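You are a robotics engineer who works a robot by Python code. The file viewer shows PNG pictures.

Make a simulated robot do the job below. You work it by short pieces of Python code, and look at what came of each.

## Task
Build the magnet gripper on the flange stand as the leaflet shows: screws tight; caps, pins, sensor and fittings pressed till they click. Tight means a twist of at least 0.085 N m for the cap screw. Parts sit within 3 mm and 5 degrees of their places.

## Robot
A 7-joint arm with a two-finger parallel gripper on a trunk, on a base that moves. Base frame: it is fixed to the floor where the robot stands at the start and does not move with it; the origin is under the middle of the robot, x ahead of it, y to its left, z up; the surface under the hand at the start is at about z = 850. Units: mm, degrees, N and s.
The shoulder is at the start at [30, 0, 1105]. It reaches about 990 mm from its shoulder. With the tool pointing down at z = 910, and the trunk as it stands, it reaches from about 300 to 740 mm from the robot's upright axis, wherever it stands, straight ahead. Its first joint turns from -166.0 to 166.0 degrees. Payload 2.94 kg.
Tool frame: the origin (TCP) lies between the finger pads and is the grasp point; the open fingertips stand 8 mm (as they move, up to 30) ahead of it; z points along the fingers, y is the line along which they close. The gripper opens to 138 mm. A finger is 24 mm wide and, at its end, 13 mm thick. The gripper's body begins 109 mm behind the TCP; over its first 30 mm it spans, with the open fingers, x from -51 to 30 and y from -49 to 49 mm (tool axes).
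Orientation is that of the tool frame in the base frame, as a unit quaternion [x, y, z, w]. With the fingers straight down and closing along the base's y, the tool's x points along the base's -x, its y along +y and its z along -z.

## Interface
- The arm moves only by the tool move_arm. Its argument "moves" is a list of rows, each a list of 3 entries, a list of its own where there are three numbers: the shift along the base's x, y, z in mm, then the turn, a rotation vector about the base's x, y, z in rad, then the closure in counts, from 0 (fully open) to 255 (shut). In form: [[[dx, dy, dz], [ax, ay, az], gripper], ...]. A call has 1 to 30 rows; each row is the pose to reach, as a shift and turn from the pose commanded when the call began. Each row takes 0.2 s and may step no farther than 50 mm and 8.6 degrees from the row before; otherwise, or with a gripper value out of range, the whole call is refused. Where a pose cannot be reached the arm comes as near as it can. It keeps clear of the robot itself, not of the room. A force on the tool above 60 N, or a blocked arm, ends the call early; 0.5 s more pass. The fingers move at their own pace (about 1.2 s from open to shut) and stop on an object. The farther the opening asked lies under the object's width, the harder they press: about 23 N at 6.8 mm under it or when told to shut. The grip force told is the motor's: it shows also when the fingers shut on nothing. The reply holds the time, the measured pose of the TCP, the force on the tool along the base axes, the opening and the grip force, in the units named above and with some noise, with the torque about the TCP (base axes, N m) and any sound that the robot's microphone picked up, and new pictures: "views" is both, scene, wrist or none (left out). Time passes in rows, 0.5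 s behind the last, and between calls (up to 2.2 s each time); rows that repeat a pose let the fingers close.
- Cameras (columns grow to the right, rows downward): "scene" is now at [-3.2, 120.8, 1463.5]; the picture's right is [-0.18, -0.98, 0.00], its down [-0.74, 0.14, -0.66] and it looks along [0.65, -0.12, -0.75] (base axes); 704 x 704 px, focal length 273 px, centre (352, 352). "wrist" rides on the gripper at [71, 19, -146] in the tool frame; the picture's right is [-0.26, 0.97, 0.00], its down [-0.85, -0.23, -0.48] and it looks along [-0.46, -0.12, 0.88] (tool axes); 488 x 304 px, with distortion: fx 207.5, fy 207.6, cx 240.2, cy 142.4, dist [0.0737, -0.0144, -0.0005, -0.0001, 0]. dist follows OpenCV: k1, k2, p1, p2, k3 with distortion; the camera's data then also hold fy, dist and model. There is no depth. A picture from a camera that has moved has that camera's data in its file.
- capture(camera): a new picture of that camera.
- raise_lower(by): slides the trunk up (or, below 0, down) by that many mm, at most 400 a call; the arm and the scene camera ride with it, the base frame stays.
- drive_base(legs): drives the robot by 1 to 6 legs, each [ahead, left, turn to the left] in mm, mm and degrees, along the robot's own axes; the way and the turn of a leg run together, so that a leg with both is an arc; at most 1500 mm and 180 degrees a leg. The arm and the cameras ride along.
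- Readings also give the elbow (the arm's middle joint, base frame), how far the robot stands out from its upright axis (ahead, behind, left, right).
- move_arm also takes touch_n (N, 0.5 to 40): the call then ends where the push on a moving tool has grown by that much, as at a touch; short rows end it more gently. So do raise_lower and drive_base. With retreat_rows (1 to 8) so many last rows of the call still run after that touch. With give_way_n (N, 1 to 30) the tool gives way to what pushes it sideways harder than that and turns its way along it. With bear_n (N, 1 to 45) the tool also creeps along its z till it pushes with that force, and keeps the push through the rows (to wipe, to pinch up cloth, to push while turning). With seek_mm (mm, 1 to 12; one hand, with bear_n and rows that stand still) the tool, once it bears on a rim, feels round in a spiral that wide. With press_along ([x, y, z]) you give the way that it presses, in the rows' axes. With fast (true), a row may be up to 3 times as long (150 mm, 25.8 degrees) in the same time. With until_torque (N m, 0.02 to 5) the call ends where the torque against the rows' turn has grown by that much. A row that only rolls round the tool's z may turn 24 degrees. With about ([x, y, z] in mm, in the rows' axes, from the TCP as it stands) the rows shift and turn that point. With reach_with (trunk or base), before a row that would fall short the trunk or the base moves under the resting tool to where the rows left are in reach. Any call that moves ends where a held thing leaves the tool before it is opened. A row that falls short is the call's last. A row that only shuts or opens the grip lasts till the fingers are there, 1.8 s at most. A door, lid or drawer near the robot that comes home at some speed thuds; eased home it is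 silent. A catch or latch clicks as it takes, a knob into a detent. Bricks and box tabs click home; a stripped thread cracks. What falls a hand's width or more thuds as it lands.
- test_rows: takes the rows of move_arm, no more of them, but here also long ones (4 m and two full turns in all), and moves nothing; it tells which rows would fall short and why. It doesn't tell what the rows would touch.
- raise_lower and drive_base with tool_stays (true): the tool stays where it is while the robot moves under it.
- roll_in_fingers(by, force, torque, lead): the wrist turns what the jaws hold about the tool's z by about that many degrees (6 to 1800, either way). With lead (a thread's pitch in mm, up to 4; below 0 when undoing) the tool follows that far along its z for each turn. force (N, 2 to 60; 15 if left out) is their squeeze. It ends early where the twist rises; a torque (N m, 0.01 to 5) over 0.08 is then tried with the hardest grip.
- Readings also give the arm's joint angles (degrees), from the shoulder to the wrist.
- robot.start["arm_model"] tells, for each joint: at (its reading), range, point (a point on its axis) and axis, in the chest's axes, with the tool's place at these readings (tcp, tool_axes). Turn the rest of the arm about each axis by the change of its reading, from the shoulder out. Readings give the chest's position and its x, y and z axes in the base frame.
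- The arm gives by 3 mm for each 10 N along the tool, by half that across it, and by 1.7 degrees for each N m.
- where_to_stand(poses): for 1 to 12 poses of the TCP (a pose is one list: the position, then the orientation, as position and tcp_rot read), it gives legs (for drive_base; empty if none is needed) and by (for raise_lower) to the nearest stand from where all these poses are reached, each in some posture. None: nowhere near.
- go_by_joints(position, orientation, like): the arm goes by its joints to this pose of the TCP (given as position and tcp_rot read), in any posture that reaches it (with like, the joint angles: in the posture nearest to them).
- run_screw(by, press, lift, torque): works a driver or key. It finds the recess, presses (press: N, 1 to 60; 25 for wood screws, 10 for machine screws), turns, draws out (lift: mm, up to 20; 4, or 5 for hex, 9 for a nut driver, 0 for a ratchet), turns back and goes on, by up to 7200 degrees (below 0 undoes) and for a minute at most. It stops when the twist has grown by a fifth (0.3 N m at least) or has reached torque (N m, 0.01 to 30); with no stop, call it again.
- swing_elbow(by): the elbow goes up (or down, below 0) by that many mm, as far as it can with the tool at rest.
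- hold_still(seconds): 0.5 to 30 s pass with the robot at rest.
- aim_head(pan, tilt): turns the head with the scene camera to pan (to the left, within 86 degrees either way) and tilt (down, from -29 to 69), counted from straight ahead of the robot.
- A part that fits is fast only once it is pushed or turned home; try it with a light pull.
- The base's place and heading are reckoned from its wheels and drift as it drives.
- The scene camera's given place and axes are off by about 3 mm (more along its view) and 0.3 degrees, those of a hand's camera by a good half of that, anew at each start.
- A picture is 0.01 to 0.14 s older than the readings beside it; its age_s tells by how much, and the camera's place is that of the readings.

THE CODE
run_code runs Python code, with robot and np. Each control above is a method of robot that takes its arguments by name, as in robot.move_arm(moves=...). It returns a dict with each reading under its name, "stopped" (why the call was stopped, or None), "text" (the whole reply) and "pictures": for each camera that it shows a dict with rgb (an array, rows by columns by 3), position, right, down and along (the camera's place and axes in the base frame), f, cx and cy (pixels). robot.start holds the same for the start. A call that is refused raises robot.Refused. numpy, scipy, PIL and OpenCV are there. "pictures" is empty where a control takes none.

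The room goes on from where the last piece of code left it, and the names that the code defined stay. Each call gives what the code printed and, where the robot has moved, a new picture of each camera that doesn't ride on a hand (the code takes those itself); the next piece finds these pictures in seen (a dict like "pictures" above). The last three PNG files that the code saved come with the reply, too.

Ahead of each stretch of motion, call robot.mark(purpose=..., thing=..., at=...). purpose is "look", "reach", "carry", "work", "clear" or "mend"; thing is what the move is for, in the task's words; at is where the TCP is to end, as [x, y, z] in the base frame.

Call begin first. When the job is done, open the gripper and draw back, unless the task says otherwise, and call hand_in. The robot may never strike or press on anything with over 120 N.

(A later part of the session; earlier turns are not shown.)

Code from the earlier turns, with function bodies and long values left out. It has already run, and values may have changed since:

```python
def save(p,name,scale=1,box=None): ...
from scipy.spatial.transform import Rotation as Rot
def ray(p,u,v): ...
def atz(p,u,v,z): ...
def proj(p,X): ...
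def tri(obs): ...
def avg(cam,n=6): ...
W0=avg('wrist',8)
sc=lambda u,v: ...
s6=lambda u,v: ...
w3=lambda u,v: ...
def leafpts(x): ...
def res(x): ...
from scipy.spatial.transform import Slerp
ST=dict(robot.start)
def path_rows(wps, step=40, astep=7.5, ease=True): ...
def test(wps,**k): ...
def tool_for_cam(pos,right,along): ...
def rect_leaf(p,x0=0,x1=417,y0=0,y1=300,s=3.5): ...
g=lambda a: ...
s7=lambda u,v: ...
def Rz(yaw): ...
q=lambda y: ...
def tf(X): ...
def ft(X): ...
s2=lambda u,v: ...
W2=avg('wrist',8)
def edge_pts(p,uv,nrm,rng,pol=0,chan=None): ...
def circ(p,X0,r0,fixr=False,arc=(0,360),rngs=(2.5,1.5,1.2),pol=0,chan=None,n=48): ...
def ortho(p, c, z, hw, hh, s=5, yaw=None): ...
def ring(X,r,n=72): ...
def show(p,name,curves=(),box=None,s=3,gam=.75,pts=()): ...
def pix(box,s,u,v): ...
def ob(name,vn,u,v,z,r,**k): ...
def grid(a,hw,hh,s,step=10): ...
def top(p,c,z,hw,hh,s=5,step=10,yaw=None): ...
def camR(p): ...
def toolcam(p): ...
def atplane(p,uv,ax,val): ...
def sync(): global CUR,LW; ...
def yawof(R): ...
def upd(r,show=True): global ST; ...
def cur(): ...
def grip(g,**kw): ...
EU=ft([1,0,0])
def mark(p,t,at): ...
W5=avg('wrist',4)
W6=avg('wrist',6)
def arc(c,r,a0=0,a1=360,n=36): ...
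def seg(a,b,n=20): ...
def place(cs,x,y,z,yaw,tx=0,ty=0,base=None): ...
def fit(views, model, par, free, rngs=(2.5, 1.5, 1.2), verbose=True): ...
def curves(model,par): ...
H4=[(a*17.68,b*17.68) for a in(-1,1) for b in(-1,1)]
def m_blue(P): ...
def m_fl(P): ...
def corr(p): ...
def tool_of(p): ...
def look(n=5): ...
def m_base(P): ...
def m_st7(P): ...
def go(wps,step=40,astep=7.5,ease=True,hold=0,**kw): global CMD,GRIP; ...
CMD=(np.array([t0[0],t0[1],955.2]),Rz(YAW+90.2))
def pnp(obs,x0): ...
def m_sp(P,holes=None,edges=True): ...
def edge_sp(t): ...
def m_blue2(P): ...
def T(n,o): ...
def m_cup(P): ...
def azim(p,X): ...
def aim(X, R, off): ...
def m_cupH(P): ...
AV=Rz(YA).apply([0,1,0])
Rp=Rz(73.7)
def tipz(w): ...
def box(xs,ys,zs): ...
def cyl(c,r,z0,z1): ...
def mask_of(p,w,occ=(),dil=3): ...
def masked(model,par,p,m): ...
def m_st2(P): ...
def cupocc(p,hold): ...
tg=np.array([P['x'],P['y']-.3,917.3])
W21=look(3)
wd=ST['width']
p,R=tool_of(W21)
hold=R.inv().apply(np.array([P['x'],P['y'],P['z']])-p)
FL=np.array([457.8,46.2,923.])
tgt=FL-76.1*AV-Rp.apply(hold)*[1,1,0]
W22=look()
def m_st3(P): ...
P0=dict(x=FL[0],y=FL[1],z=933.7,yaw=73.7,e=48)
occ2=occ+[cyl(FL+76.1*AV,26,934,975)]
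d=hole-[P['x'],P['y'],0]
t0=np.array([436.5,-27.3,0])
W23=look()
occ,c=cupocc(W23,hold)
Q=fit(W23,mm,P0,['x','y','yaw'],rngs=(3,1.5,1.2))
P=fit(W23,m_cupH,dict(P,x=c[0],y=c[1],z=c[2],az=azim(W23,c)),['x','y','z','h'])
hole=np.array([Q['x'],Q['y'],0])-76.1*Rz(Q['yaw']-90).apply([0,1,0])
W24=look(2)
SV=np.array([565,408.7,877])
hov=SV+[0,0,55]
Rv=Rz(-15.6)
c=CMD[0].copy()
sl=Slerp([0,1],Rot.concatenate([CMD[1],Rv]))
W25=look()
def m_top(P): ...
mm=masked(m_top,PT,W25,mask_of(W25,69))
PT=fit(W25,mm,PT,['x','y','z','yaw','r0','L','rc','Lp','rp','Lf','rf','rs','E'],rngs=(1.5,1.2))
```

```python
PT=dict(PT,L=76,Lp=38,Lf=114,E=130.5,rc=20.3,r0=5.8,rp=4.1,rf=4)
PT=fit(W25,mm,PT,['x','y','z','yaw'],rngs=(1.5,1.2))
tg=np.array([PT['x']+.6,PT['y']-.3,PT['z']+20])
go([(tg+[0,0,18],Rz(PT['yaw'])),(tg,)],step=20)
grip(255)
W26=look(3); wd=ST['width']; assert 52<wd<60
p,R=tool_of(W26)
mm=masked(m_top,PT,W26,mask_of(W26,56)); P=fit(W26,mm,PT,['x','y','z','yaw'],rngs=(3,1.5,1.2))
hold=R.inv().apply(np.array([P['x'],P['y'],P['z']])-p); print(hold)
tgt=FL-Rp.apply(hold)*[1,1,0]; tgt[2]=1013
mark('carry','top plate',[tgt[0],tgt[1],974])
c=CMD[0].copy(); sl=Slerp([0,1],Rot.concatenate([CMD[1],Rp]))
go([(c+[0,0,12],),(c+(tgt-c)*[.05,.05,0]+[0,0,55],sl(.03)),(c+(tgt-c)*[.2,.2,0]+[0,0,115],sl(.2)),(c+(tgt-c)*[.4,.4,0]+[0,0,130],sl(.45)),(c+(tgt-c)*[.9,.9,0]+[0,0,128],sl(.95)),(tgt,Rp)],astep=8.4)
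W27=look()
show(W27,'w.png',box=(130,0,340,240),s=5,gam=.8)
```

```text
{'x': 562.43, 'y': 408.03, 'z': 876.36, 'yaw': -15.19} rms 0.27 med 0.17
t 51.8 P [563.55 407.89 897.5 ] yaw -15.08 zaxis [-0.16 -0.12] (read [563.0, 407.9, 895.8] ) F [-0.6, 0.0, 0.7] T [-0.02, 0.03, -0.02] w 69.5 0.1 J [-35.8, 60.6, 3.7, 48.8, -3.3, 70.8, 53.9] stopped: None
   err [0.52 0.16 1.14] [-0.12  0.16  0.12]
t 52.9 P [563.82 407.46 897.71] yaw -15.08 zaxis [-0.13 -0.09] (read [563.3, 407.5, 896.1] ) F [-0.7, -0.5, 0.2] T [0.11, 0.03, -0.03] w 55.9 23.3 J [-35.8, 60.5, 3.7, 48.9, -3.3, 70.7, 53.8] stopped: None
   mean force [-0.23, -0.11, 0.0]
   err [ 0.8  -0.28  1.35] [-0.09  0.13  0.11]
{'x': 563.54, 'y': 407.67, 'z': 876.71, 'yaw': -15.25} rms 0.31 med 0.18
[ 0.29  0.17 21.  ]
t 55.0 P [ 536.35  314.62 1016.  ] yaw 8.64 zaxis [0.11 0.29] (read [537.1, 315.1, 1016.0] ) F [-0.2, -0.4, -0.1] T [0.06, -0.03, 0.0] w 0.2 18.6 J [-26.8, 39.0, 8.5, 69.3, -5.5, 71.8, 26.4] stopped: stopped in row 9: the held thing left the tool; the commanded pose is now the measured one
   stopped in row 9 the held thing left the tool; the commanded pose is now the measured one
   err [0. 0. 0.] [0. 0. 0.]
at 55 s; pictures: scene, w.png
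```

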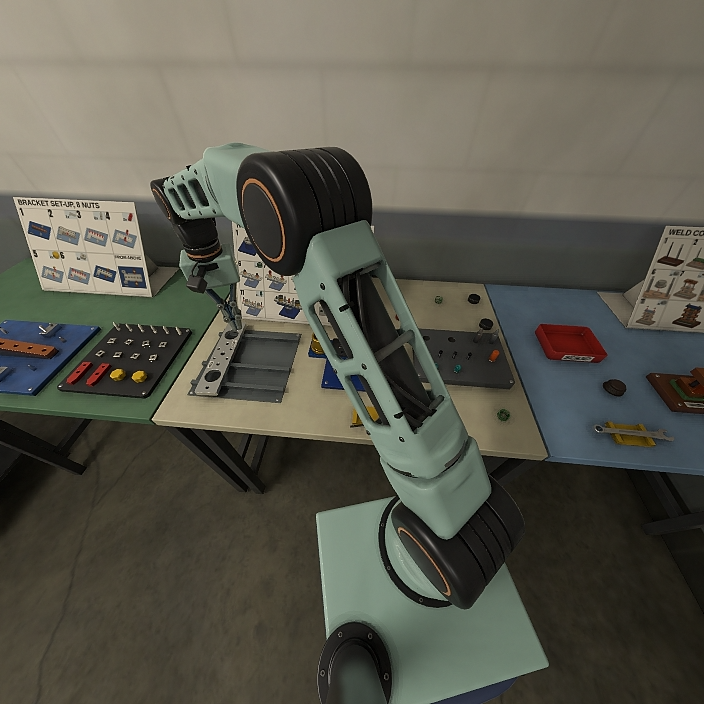

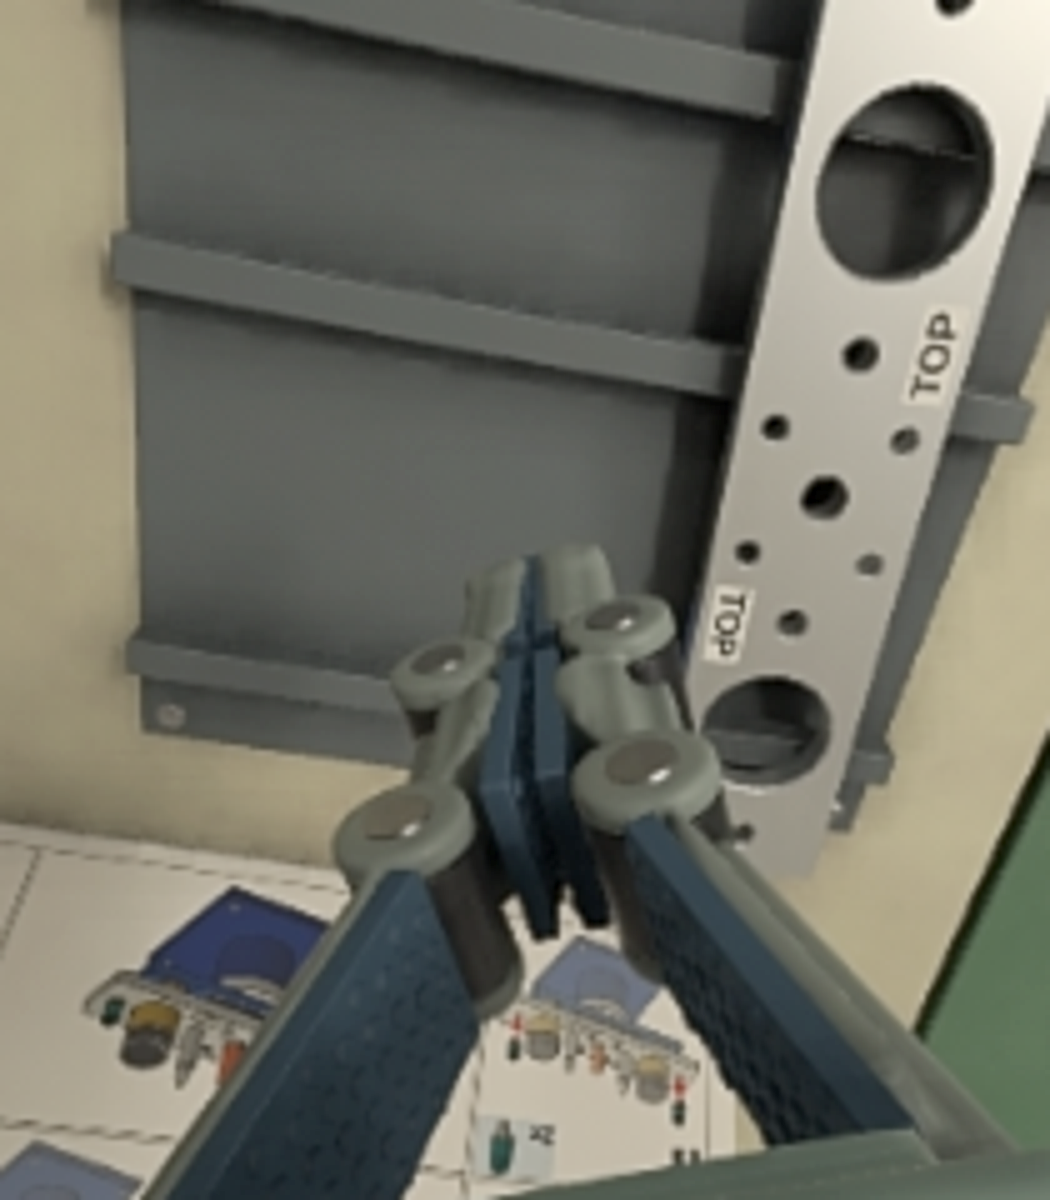

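```python
print(ST['text'])
p27=W27
X=atz(W27,*pix((130,0),5,824,496),876.5); X2=atz(W27,*pix((130,0),5,905,183),876.5); print(X,X2)
y0=np.degrees(np.arctan2(*(X-X2)[1::-1]))
PT2=dict(PT,x=X[0],y=X[1],z=876.5,yaw=y0)
mm=masked(m_top,PT2,W27,mask_of(W27,0)); PT2=fit(W27,mm,PT2,['x','y','z','yaw','ty','tx'],rngs=(3,1.5,1.2))
p,R=tool_of(W26)
tips=[p+R.apply(np.array([(12,s*28,tipz(56)),(-12,s*28,tipz(56))])) for s in(-1,1)]
show(W26,'w.png',tips,box=(165,70,315,190),s=9,gam=.7)
show(W5,'w0.png',box=(165,70,315,190),s=9,gam=.7)
show(W27,'w1.png',s=3)
```

```text
t: 55.0
position: [537.1, 315.1, 1016.0]
tcp_rot: [-0.076, 0.997, 0.003, 0.002]
force: [-0.2, -0.4, -0.1]
wrist_torque: [0.06, -0.03, 0.0]
width: 0.2
grip_force: 18.6
joint angles: [-26.8, 39.0, 8.5, 69.3, -5.5, 71.8, 26.4]
elbow: [250.3, 115.1, 1359.0]
joints allow a turn about the tool's z of: [160.0, -220.0]
trunk travel left (down, up): [-325.0, 129.0]
robot x, y, heading: [1.0, 1.5, 0.0]
stands out: [589.0, 283.0, 365.0, 283.0]
chest position: [0.2, -0.6, 1104.6]
chest axes: [[1.0, 0.0, 0.0003], [0.0, 1.0, 0.0009], [-0.0003, -0.0009, 1.0]]
head pan, tilt: [-10.4, 48.9]
stopped in row 9: the held thing left the tool; the commanded pose is now the measured one
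[557.99 390.17 876.5 ] [483.59 407.77 876.5 ]
{'x': 558.37, 'y': 389.85, 'z': 877.62, 'yaw': -13.03, 'ty': 0.71, 'tx': 0.21} rms 0.19 med 0.15
at 55 s; pictures: w.png, w0.png, w1.png
```

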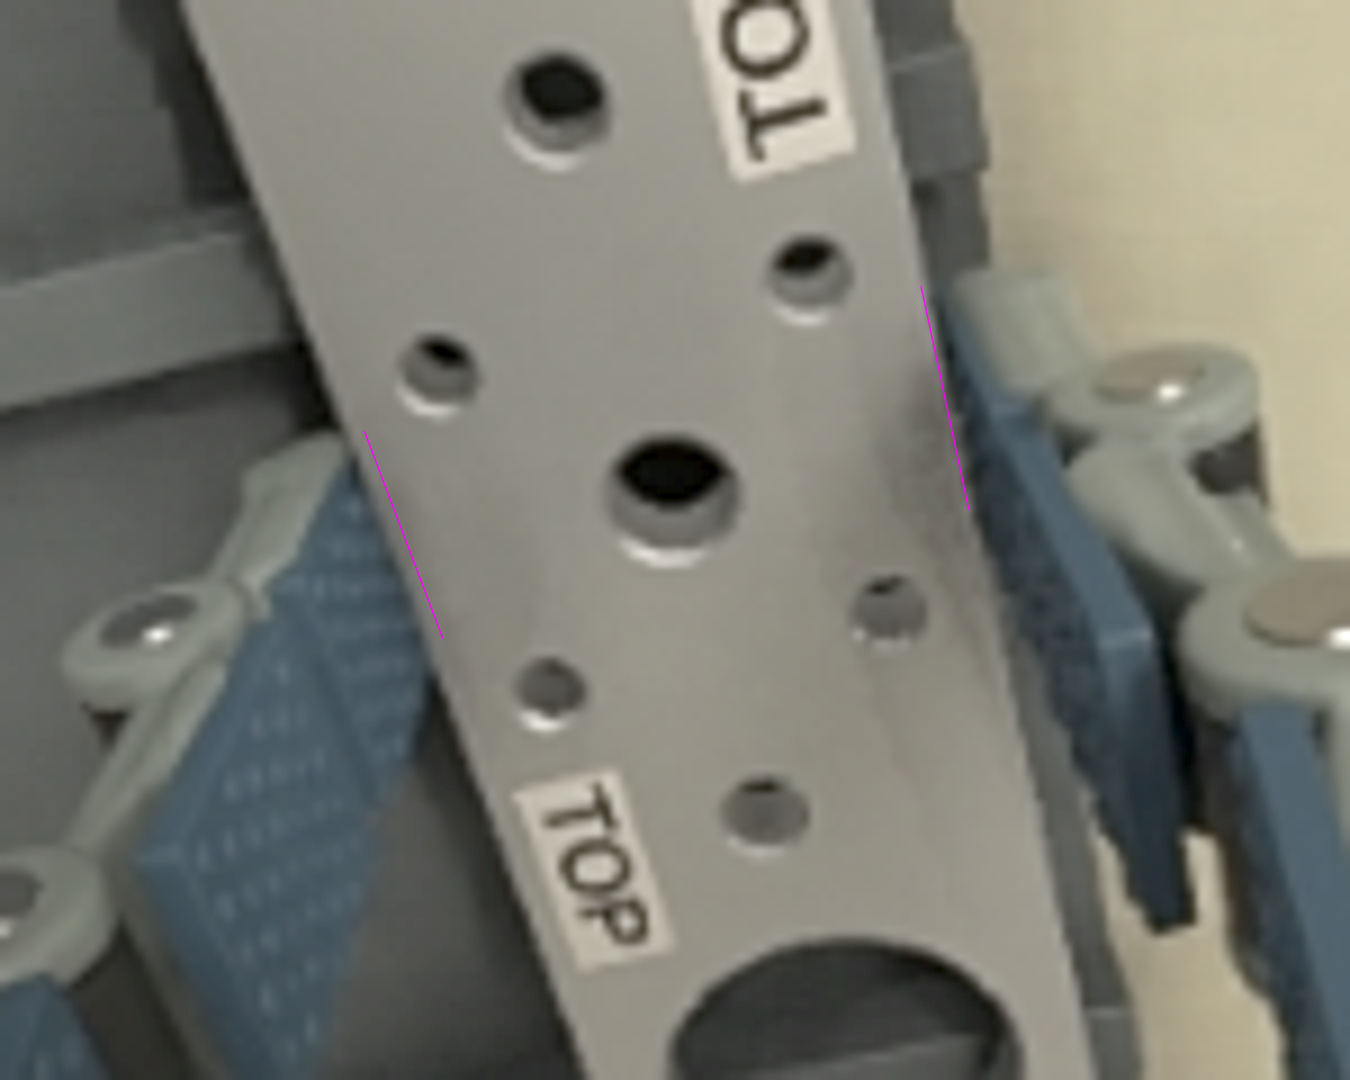

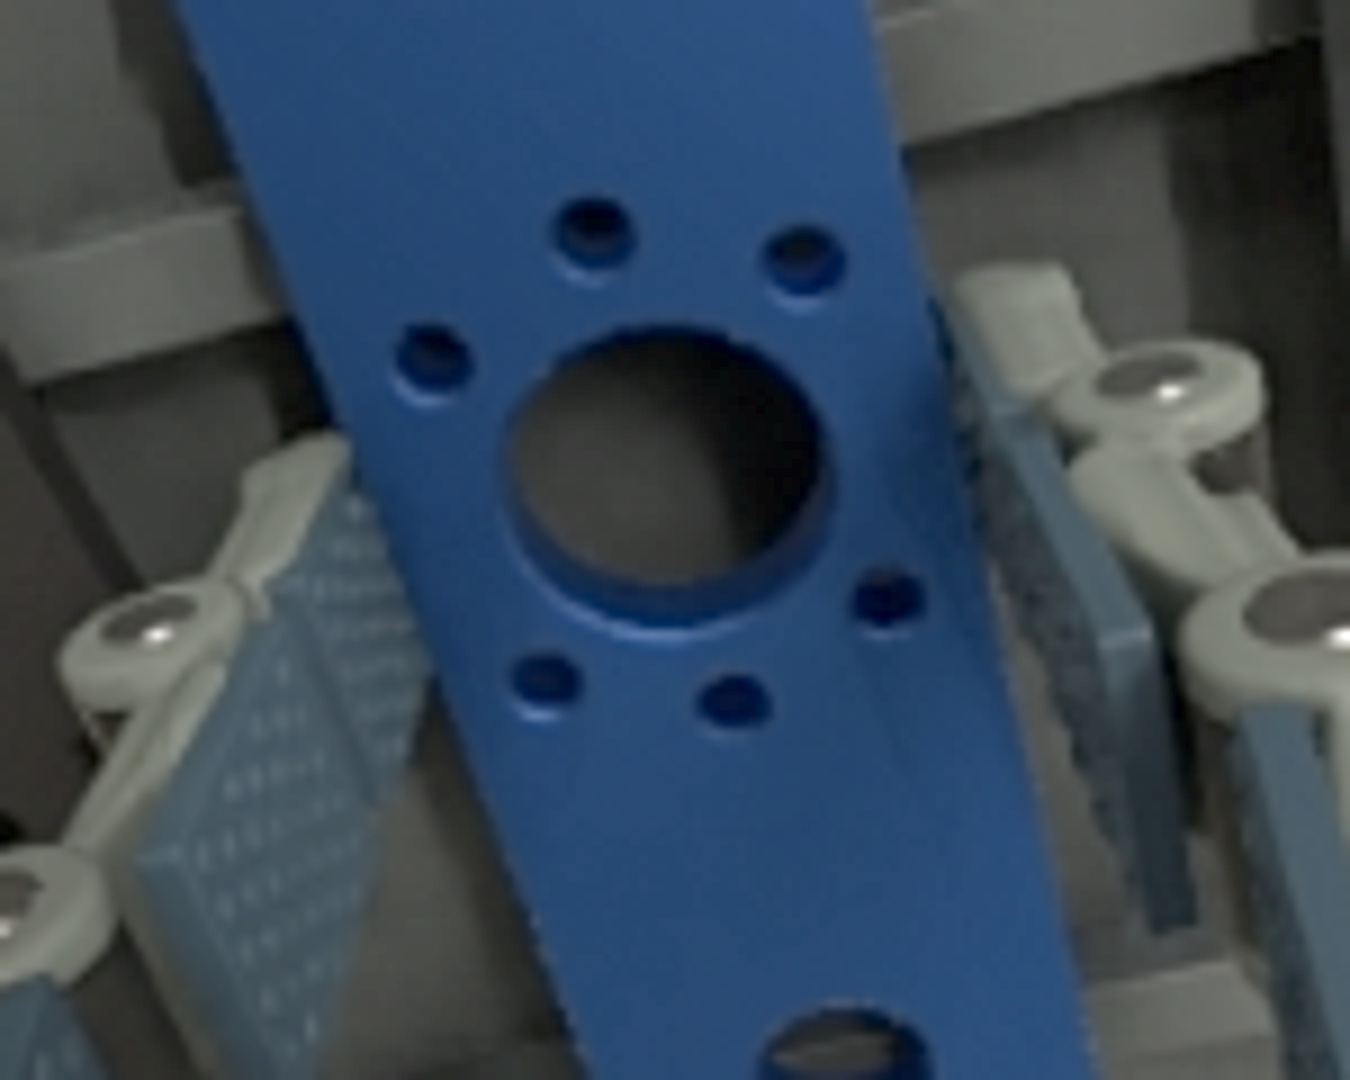

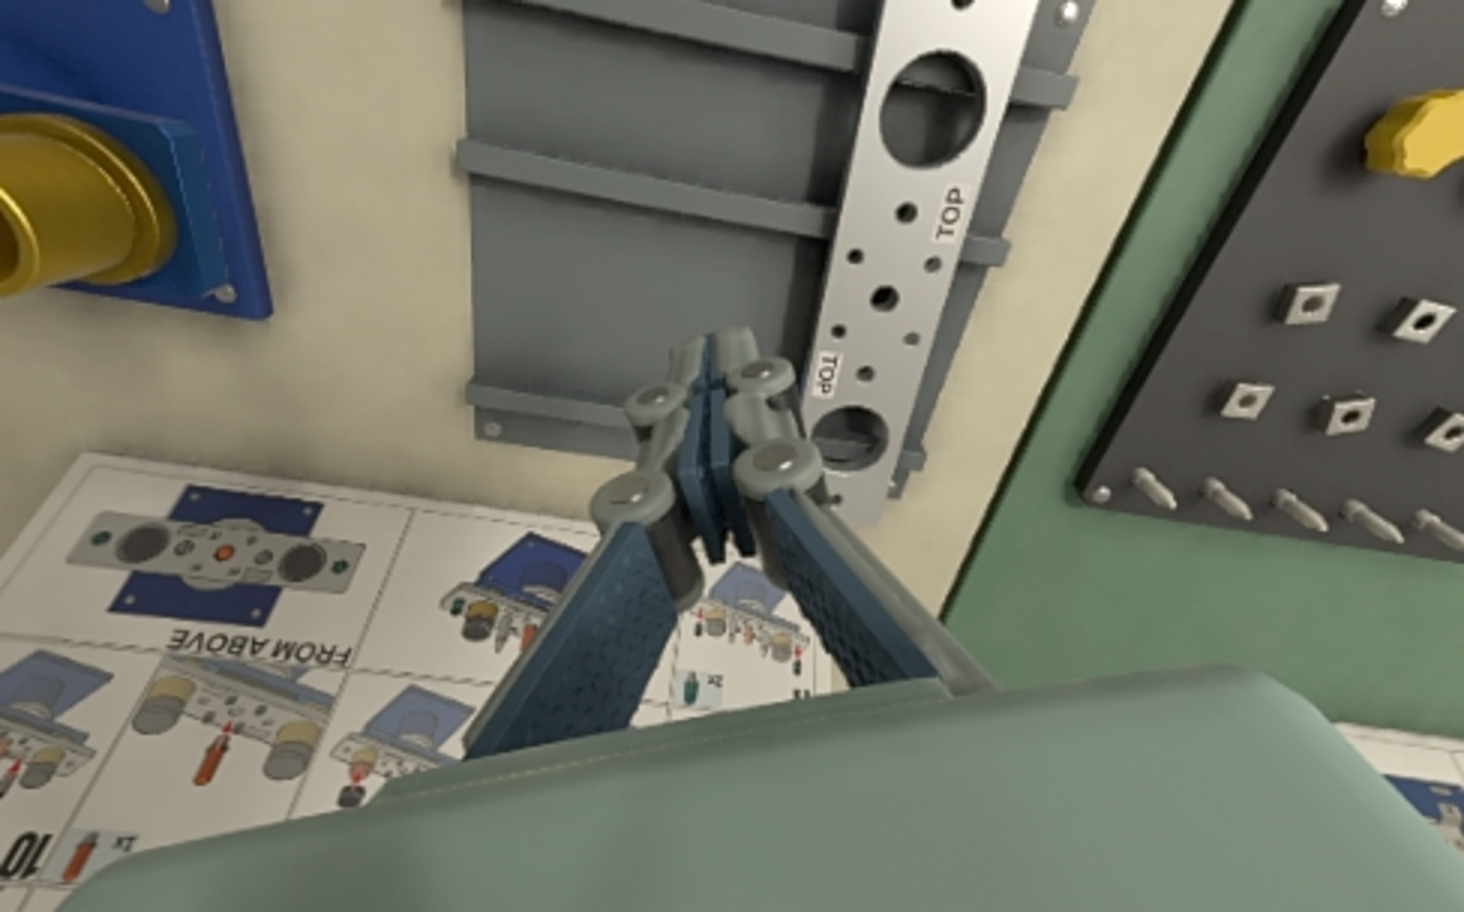

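```python
mm=masked(m_top,PT2,W27,mask_of(W27,0)); PT2=fit(W27,mm,dict(PT2,z=876.6,tx=0,ty=0),['x','y','yaw'],rngs=(2,1.2))
tg=np.array([PT2['x'],PT2['y'],876.6+14.5]); Rv=Rz(PT2['yaw'])
mark('mend','top plate',tg)
c=CMD[0].copy(); GRIP=126
go([((c+tg)/2+[0,15,15],Rz(-5),126),(tg+[0,0,40],Rv,126)],step=30)
W28=look(4)
mm=masked(m_top,PT2,W28,mask_of(W28,ST['width'])); PT2=fit(W28,mm,PT2,['x','y','z','yaw'],rngs=(3,1.5,1.2))
assert ST['width']>66
tg=np.array([PT2['x'],PT2['y'],PT2['z']+14.5])
go([(tg+[0,0,22],Rz(PT2['yaw'])),(tg,)],step=15)
grip(255)
def inhand(w,P,free=('x','y','z','yaw','ty','tx')):
    mm=masked(m_top,P,w,mask_of(w,56)); P=fit(w,mm,P,list(free),rngs=(3,1.5,1.2)); p,R=tool_of(w)
    h=R.inv().apply(np.array([P['x'],P['y'],P['z']])-p); print('in hand',h); return h,P
W29=look(3); hold,P=inhand(W29,PT2)
c=CMD[0].copy()
go([(c+[0,0,2],),(c+[0,0,6],),(c+[0,0,12],),(c+[0,0,17],),(c+[0,0,20],)],hold=3,ease=False)
W30=look(3); hold,P=inhand(W30,dict(P,z=P['z']+20))
```

```text
{'x': 558.59, 'y': 390.15, 'yaw': -13.25} rms 0.22 med 0.16
t 56.6 P [558.67 390.33 930.82] yaw -13.19 zaxis [ 0.01 -0.18] (read [559.4, 390.4, 931.1] ) F [0.4, 0.6, -0.3] T [-0.01, 0.02, -0.05] w 70.0 0.1 J [-34.9, 55.5, 3.6, 53.0, -3.2, 71.7, 51.1] stopped: None
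   err [ 0.08  0.18 -0.28] [-0.18 -0.01  0.05]
{'x': 557.88, 'y': 390.69, 'z': 875.45, 'yaw': -13.08} rms 0.29 med 0.19
t 57.8 P [557.85 392.01 889.36] yaw -13.08 zaxis [-0.11 -0.13] (read [559.3, 391.9, 888.9] ) F [-0.3, 0.9, -0.2] T [0.05, 0.03, -0.03] w 70.0 0.1 J [-35.0, 57.8, 3.4, 55.6, -3.3, 66.8, 51.2] stopped: None
   err [-0.03  1.32 -0.59] [-0.13  0.11  0.01]
t 58.9 P [557.96 392.11 889.69] yaw -13.07 zaxis [-0.06 -0.09] (read [559.4, 392.0, 889.2] ) F [-0.8, -0.5, 1.1] T [0.11, 0.05, 0.02] w 55.5 22.8 J [-35.0, 57.8, 3.4, 55.6, -3.3, 66.7, 51.2] stopped: None
   mean force [-0.11, 0.18, 0.19]
   err [ 0.08  1.42 -0.26] [-0.09  0.06  0.01]
{'x': 558.41, 'y': 392.12, 'z': 876.53, 'yaw': -13.14, 'ty': 0.17, 'tx': -0.58} rms 0.28 med 0.18
in hand [-0.44  0.13 13.16]
t 60.6 P [558.55 391.3  908.45] yaw -13.09 zaxis [ 0.02 -0.2 ] (read [557.5, 391.3, 909.2] ) F [0.0, 0.3, -4.5] T [-0.02, 0.01, 0.01] w 55.5 22.9 J [-35.0, 56.4, 3.4, 54.8, -3.2, 68.9, 51.1] stopped: None
   mean force [0.04, -0.25, -3.35]
   err [ 0.68  0.61 -1.5 ] [-0.2  -0.02 -0.01]
{'x': 558.95, 'y': 391.34, 'z': 895.25, 'yaw': -13.16, 'ty': 0.01, 'tx': -0.87} rms 0.31 med 0.19
in hand [-0.36  0.17 13.2 ]
at 61 s; pictures: scene
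```

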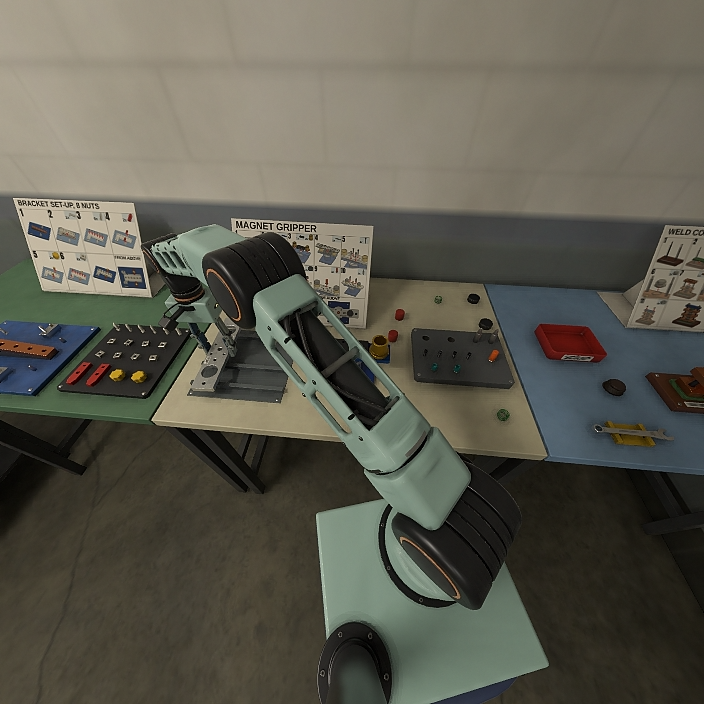

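```python
from scipy.interpolate import PchipInterpolator
def smooth(wps,n=None,vmax=42,amax=8.0):
    # flowing path through the waypoints, eased at both ends; gives one waypoint per row
    p0,R0=CMD; P=[p0];Rs=[R0];G=[GRIP]
    for w in wps:
        P.append(np.array(w[0],float)); Rs.append(w[1] if len(w)>1 and w[1] is not None else Rs[-1]); G.append(w[2] if len(w)>2 and w[2] is not None else G[-1])
    V=[np.zeros(3)]
    for R in Rs[1:]: V.append((R*R0.inv()).as_rotvec())
    P=np.array(P);V=np.array(V)
    L=np.r_[0,np.cumsum([max(np.linalg.norm(P[i+1]-P[i])/vmax,np.degrees((Rs[i+1]*Rs[i].inv()).magnitude())/amax,.05) for i in range(len(wps))])]
    f=PchipInterpolator(L,np.hstack([P,V]))
    ss=np.linspace(0,L[-1],600); Y=f(ss)
    d=np.maximum(np.linalg.norm(np.diff(Y[:,:3],axis=0),axis=1)/vmax,np.degrees(np.linalg.norm(np.diff(Y[:,3:],axis=0),axis=1))/amax)+1e-9; S=np.r_[0,np.cumsum(d)]
    ramp=3; n=n or int(np.ceil(S[-1]+ramp-.5)); n=max(n,3)
    k=np.arange(n)+.5; v=np.minimum(1,np.minimum(k,n-k)/min(ramp,n/2)); s=np.interp(np.cumsum(v)/v.sum()*S[-1],S,ss)
    return [(y[:3],Rot.from_rotvec(y[3:])*R0,G[min(int(np.searchsorted(L,t-1e-9)),len(G)-1)]) for y,t in zip(f(s),s)]
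def flow(wps,n=None,vmax=42,amax=8.0,**kw):
    return go(smooth(wps,n,vmax,amax),step=49.9,astep=8.55,ease=False,**kw)
tgt=FL-Rp.apply(hold)*[1,1,0]; tgt[2]=1007
mark('carry','top plate',[tgt[0],tgt[1],968])
c=CMD[0].copy(); sl=Slerp([0,1],Rot.concatenate([CMD[1],Rp])); L=lambda f,z:np.r_[(c+(tgt-c)*f)[:2],z]
flow([(L(.08,960),sl(.05)),(L(.25,1010),sl(.28)),(L(.5,1020),sl(.6)),(L(.9,1018),sl(.97)),(tgt,Rp)],n=27)
W31=look()
p,R=tool_of(W31); c0=p+R.apply(hold)
show(W31,'w.png',box=(130,0,340,240),s=5,gam=.8)
```

```text
t 63.3 P [ 531.7   295.63 1011.08] yaw 14.59 zaxis [ 0.14 -0.03] (read [531.0, 295.0, 1012.5] ) F [-0.7, 0.6, -0.2] T [0.02, 0.0, 0.0] w 0.2 16.4 J [-24.8, 36.6, 9.2, 74.3, -5.9, 69.3, 19.7] stopped: stopped in row 12: the held thing left the tool; the commanded pose is now the measured one
   stopped in row 12 the held thing left the tool; the commanded pose is now the measured one
   err [0. 0. 0.] [0. 0. 0.]
at 63 s; pictures: scene, w.png
```

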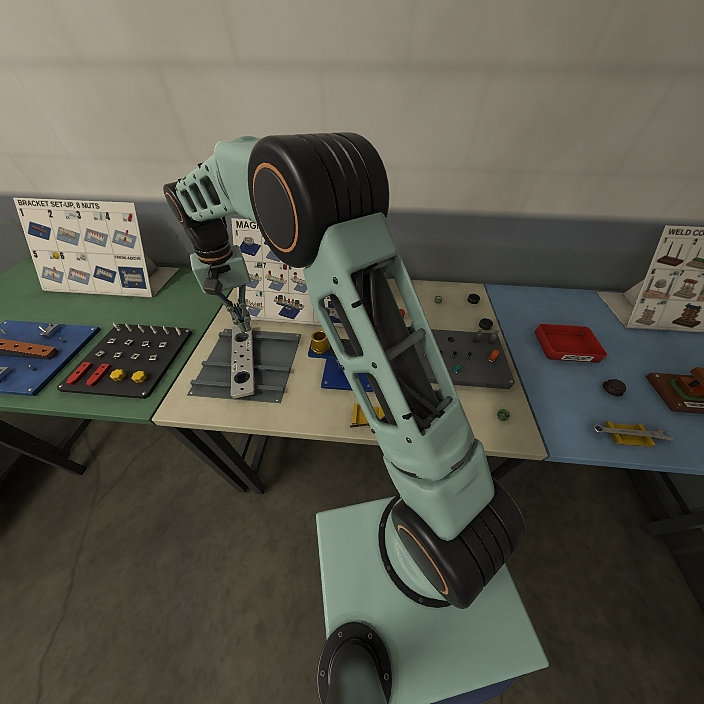

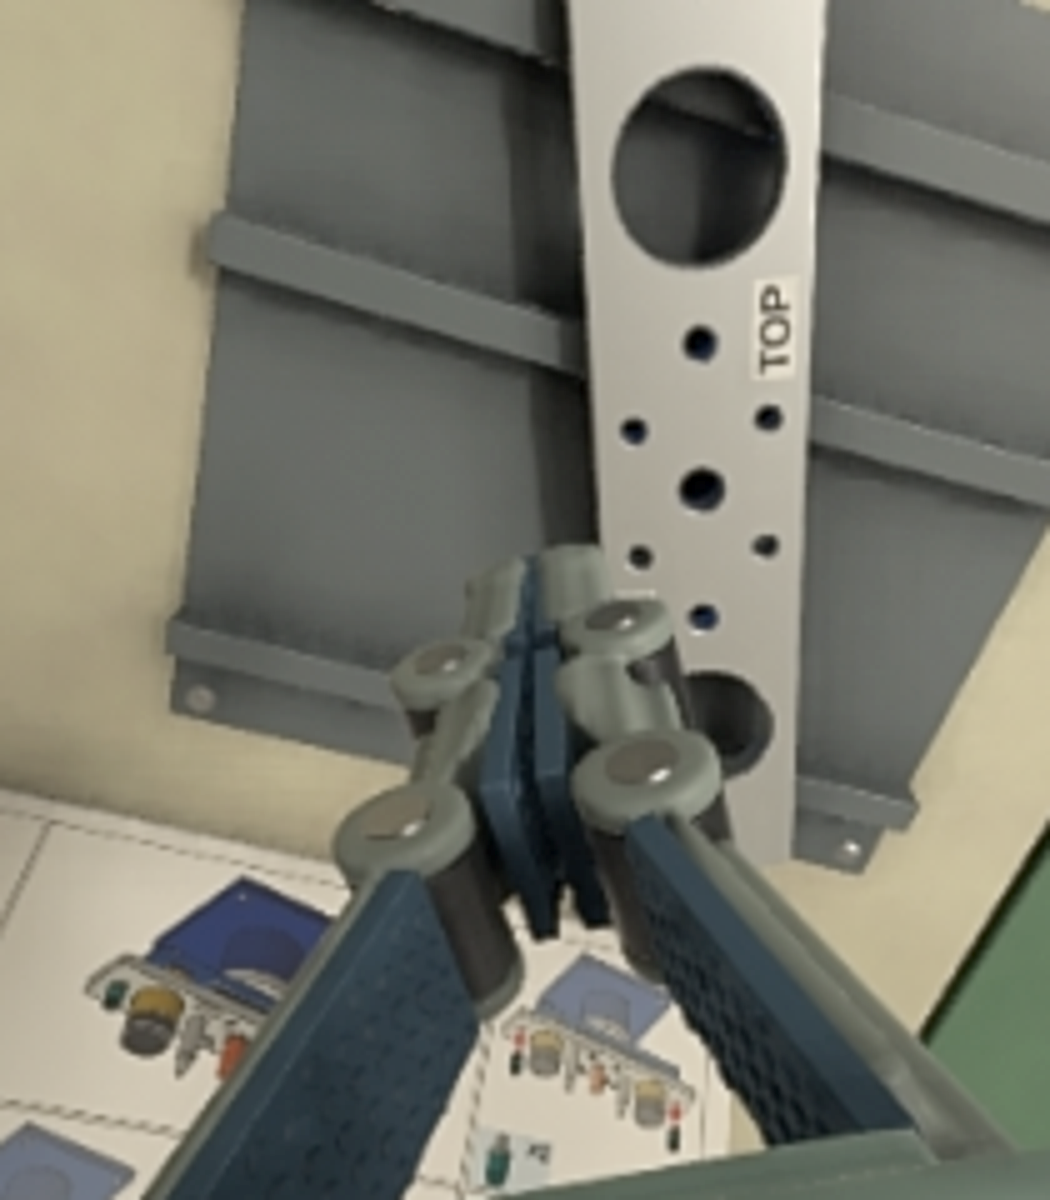

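```python
print(ST['text'][-200:])
X=atz(W31,*pix((130,0),5,701,488),876.5); X2=atz(W31,*pix((130,0),5,700,166),876.5)
y0=np.degrees(np.arctan2(*(X-X2)[1::-1]))
PT2=dict(PT,x=X[0],y=X[1],z=876.5,yaw=y0)
mm=masked(m_top,PT2,W31,mask_of(W31,0)); fit(W31,mm,PT2,['x','y','z','yaw','ty','tx'],rngs=(3,1.5,1.2))
PT2=fit(W31,mm,PT2,['x','y','yaw'],rngs=(3,1.5,1.2))
tg=np.array([PT2['x'],PT2['y'],876.6+14.5]); Rv=Rz(PT2['yaw'])
mark('mend','top plate',tg)
GRIP=126
flow([(tg+[0,0,40],Rv,126)],n=7)
W32=look(4)
mm=masked(m_top,PT2,W32,mask_of(W32,ST['width'])); PT2=fit(W32,mm,PT2,['x','y','z','yaw'],rngs=(3,1.5,1.2))
assert ST['width']>66
tg=np.array([PT2['x'],PT2['y'],PT2['z']+15.5])
flow([(tg,Rz(PT2['yaw']))],n=4)
grip(255)
W33=look(3); hold,P=inhand(W33,PT2)
c=CMD[0].copy()
go([(c+[0,0,-2],),(c+[0,0,-4.5],)],hold=3,ease=False,step=2.5)
W34=look(3); hold2,P2=inhand(W34,P)
show(W34,'w.png',box=(130,0,340,240),s=5,gam=.8)
```

```text
chest axes: [[1.0, 0.0, 0.0002], [0.0, 1.0, 0.0004], [-0.0002, -0.0004, 1.0]]
head pan, tilt: [-10.4, 48.9]
stopped in row 12: the held thing left the tool; the commanded pose is now the measured one
{'x': 542.01, 'y': 337.41, 'z': 876.06, 'yaw': 4.51, 'ty': 1.44, 'tx': -0.59} rms 0.23 med 0.17
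{'x': 542.0, 'y': 337.3, 'yaw': 4.32} rms 0.26 med 0.17
t 65.2 P [539.99 338.52 931.28] yaw 4.27 zaxis [ 0.3  -0.01] (read [539.4, 338.2, 931.1] ) F [0.0, -1.1, -0.1] T [0.01, 0.02, -0.02] w 70.0 0.1 J [-29.9, 46.2, 6.4, 70.7, -5.4, 63.1, 32.5] stopped: None
   err [-2.01  1.21  0.18] [-0.01 -0.3  -0.05]
{'x': 541.37, 'y': 338.28, 'z': 875.83, 'yaw': 4.36} rms 0.28 med 0.18
t 66.4 P [539.8  338.9  893.68] yaw 4.31 zaxis [0.3  0.44] (read [541.1, 337.8, 893.2] ) F [-1.0, -0.1, 6.8] T [0.24, 0.11, 0.0] w 70.3 0.6 J [-29.8, 49.0, 6.3, 72.2, -5.4, 58.7, 32.5] stopped: None
   err [-1.56  0.62  2.35] [ 0.44 -0.3  -0.05]
t 67.6 P [539.72 342.92 895.96] yaw 4.48 zaxis [0.21 0.95] (read [540.2, 340.7, 894.9] ) F [-1.4, 3.2, 6.6] T [-0.08, 0.05, -0.08] w 55.9 23.1 J [-29.6, 48.9, 6.6, 72.0, -5.0, 58.7, 32.1] stopped: None
   mean force [-0.72, 2.51, 6.74]
   err [-1.64  4.64  4.63] [ 0.95 -0.21  0.12]
{'x': 541.4, 'y': 338.97, 'z': 874.17, 'yaw': 6.38, 'ty': -0.96, 'tx': 2.68} rms 0.48 med 0.20
in hand [-1.26 -4.42 21.73]
t 68.7 P [539.77 342.85 895.93] yaw 4.48 zaxis [0.27 1.  ] (read [540.2, 340.6, 894.9] ) F [-2.1, 2.2, 14.3] T [0.44, 0.13, -0.01] w 55.9 23.5 J [-29.6, 49.0, 6.6, 72.0, -5.0, 58.6, 32.1] stopped: None
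   mean force [-2.08, 2.06, 14.43]
   err [-1.6   4.57  9.1 ] [ 1.   -0.27  0.12]
{'x': 541.16, 'y': 339.6, 'z': 874.69, 'yaw': 6.85, 'ty': -0.94, 'tx': 1.51} rms 0.50 med 0.30
in hand [-1.01 -3.7  21.18]
at 69 s; pictures: scene, w.png
```

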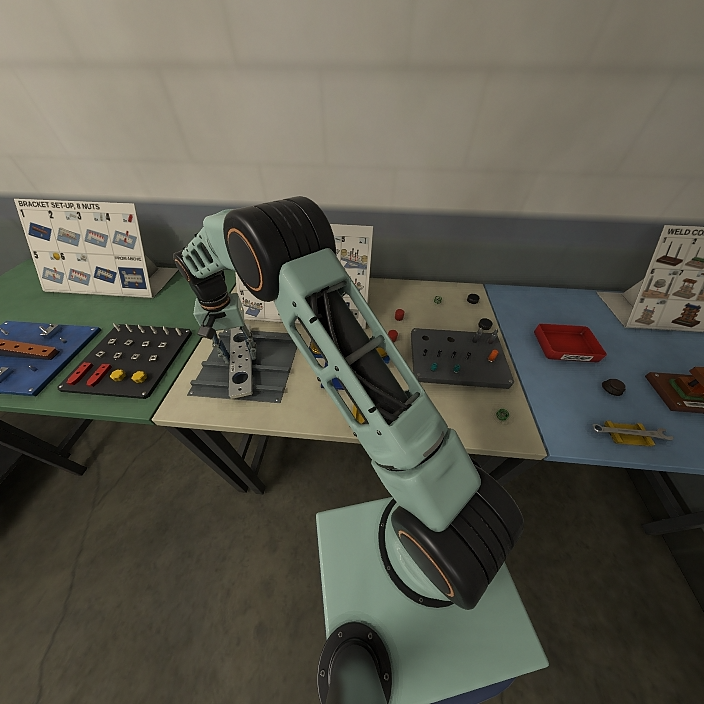

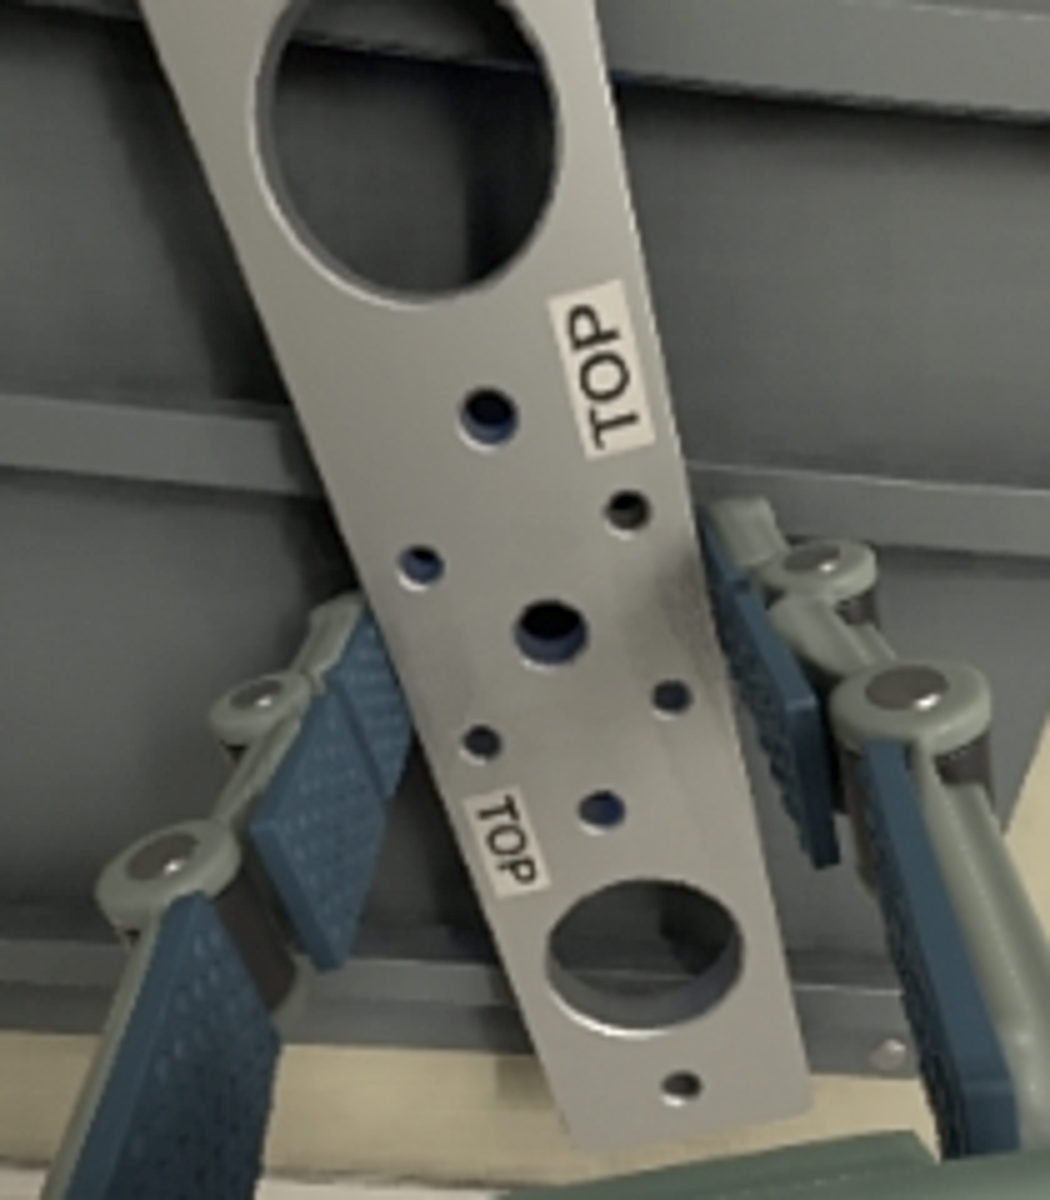

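```python
c=CMD[0].copy(); b=np.array([c[0],c[1],0])+9*EU
go([([c[0],c[1],894],),([c[0],c[1],900],),(b+[0,0,901],),(b+[0,0,897],),(b+[0,0,894],),(b+[0,0,891.5],)],hold=3,ease=False,step=10)
W35=look(3)
p,R=tool_of(W35); c0=p+R.apply([-.5,0,20])
hold2,P2=inhand(W35,dict(PT,x=c0[0],y=c0[1],z=c0[2],yaw=yawof(R)))
show(W35,'w.png',box=(130,0,340,240),s=5,gam=.8)
```

```text
t 70.6 P [549.37 336.35 894.75] yaw 4.48 zaxis [-0.    0.65] (read [548.5, 336.1, 895.4] ) F [-0.9, -2.1, 4.6] T [0.18, 0.08, 0.03] w 55.9 22.6 J [-29.0, 49.9, 6.5, 70.2, -5.1, 59.8, 31.3] stopped: None
   mean force [-1.4, -1.19, 3.96]
   err [-0.63  0.63  3.25] [0.65 0.   0.12]
{'x': 549.94, 'y': 336.99, 'z': 875.74, 'yaw': 4.04, 'ty': 0.25, 'tx': -0.96} rms 0.29 med 0.17
in hand [-0.6   0.38 19.01]
at 71 s; pictures: scene, w.png
```

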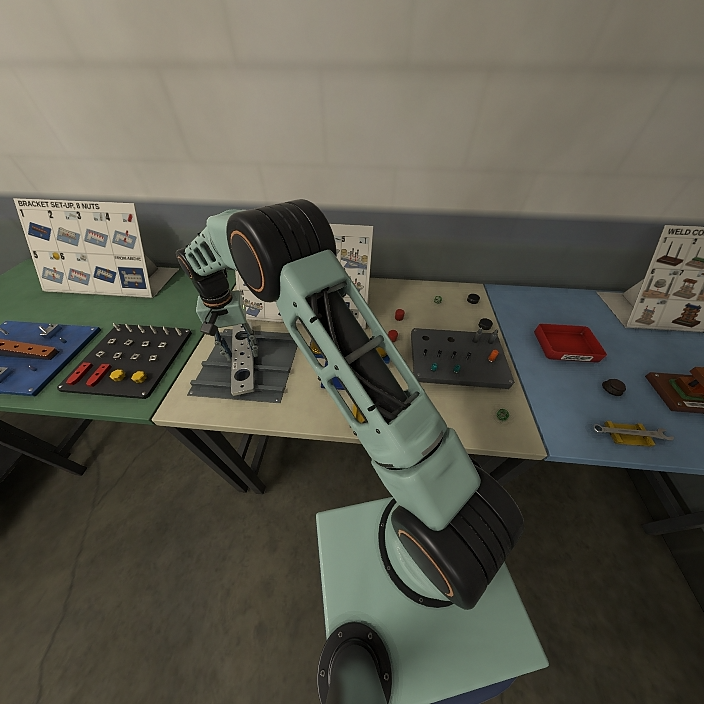

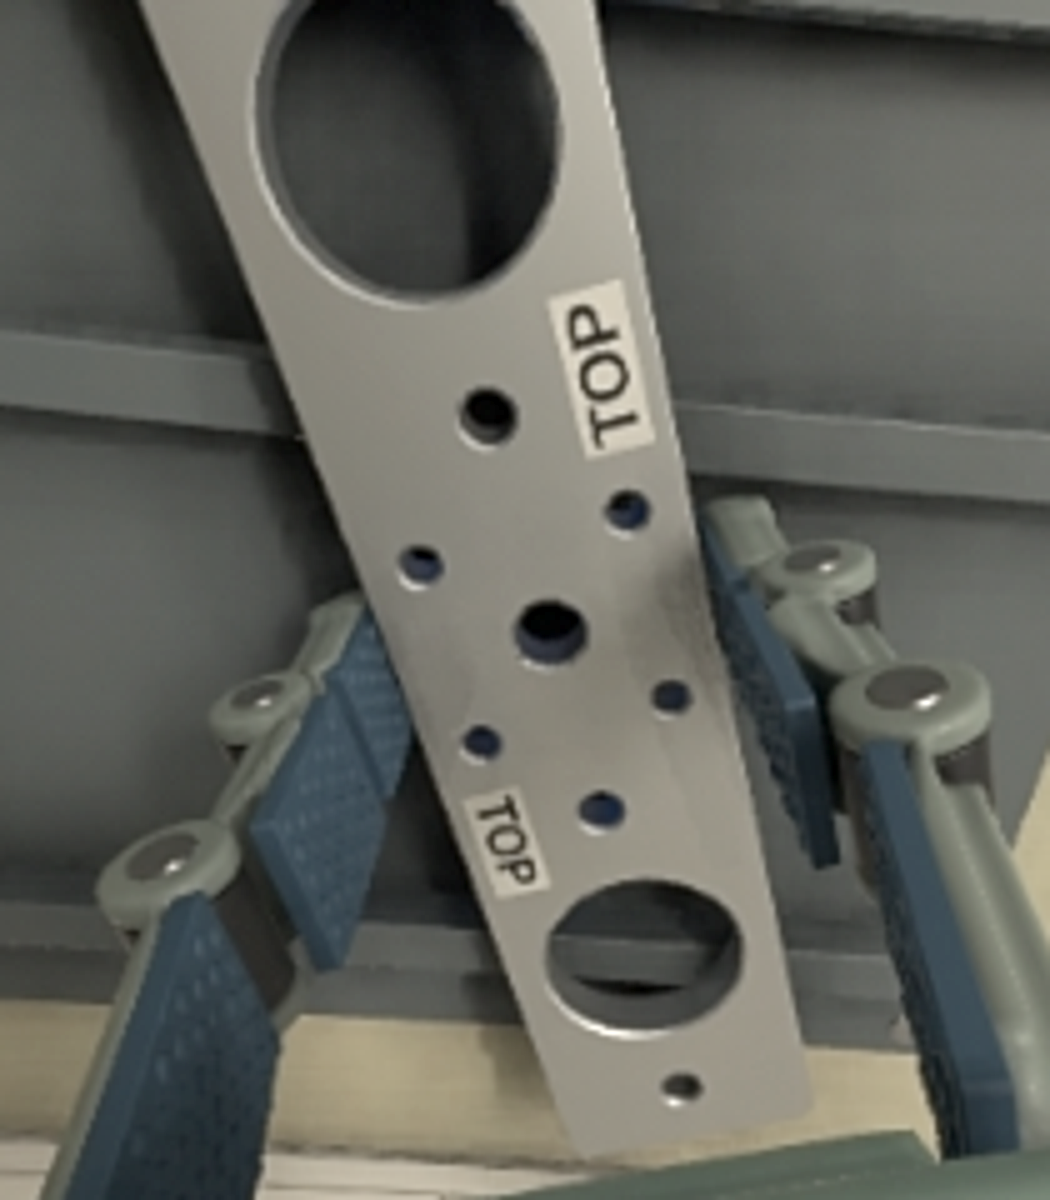

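```python
c=CMD[0].copy()
go([(c+[0,0,-4],)],hold=3,ease=False,step=2)
W36=look(3)
hold,P2=inhand(W36,P2)
```

```text
t 71.7 P [549.18 337.17 894.31] yaw 4.36 zaxis [0.25 0.44] (read [548.5, 336.2, 895.2] ) F [-1.2, -2.0, 13.3] T [0.05, 0.11, -0.02] w 55.9 23.0 J [-29.2, 50.1, 6.4, 70.0, -5.2, 59.8, 31.5] stopped: None
   mean force [-1.92, -1.49, 11.26]
   err [-0.82  1.45  6.81] [ 0.44 -0.25 -0.  ]
{'x': 549.87, 'y': 337.67, 'z': 875.43, 'yaw': 3.95, 'ty': 0.15, 'tx': -0.97} rms 0.29 med 0.17
in hand [-0.63  0.31 18.88]
at 72 s; pictures: scene
```

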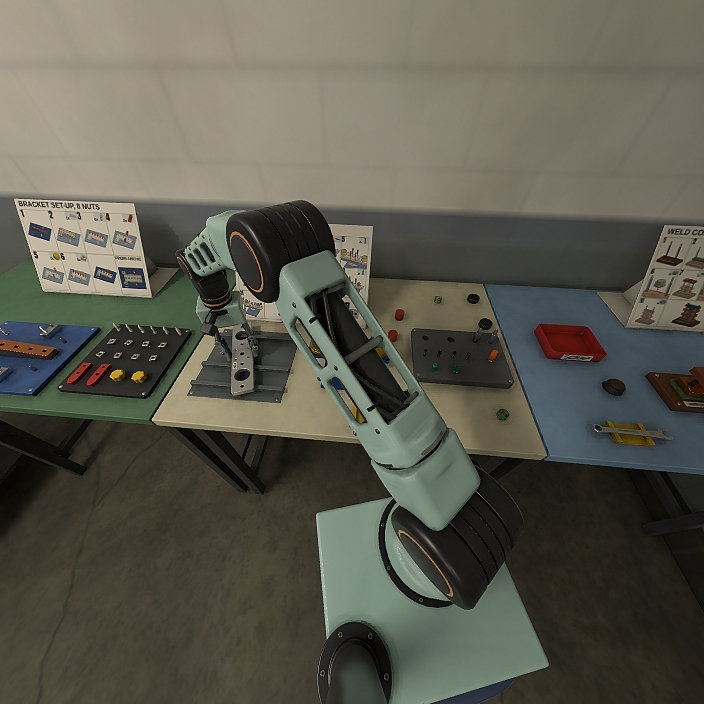

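```python
def chk():
    global hold,Wl
    Wl=look(3); p,R=tool_of(Wl); c0=p+R.apply(hold)
    hold,P=inhand(Wl,dict(PT,x=c0[0],y=c0[1],z=c0[2],yaw=yawof(R))); return P
tgt=FL-Rp.apply(hold)*[1,1,0]; tgt[2]=1012
mark('carry','top plate',[tgt[0],tgt[1],973])
c=CMD[0].copy(); L=lambda f,z:np.r_[(c+(tgt-c)*f)[:2],z]
flow([(L(0,906),),(L(.04,920),Rz(25)),(L(.12,935),Rp)],n=20)
if ST['width']>50: P=chk()
```

```text
t 75.9 P [537.98 301.62 934.96] yaw 73.32 zaxis [0.08 0.01] (read [537.9, 302.2, 935.2] ) F [-0.1, 0.3, -2.8] T [0.03, -0.02, 0.01] w 55.9 22.4 J [-17.5, 44.0, 21.3, 76.9, -16.6, 62.0, -32.2] stopped: None
   err [-0.97  0.72 -0.04] [ 0.01 -0.08 -0.38]
{'x': 537.84, 'y': 302.44, 'z': 916.08, 'yaw': 72.99, 'ty': 0.25, 'tx': -1.12} rms 0.34 med 0.20
in hand [-0.73  0.39 18.88]
at 76 s; pictures: scene
```

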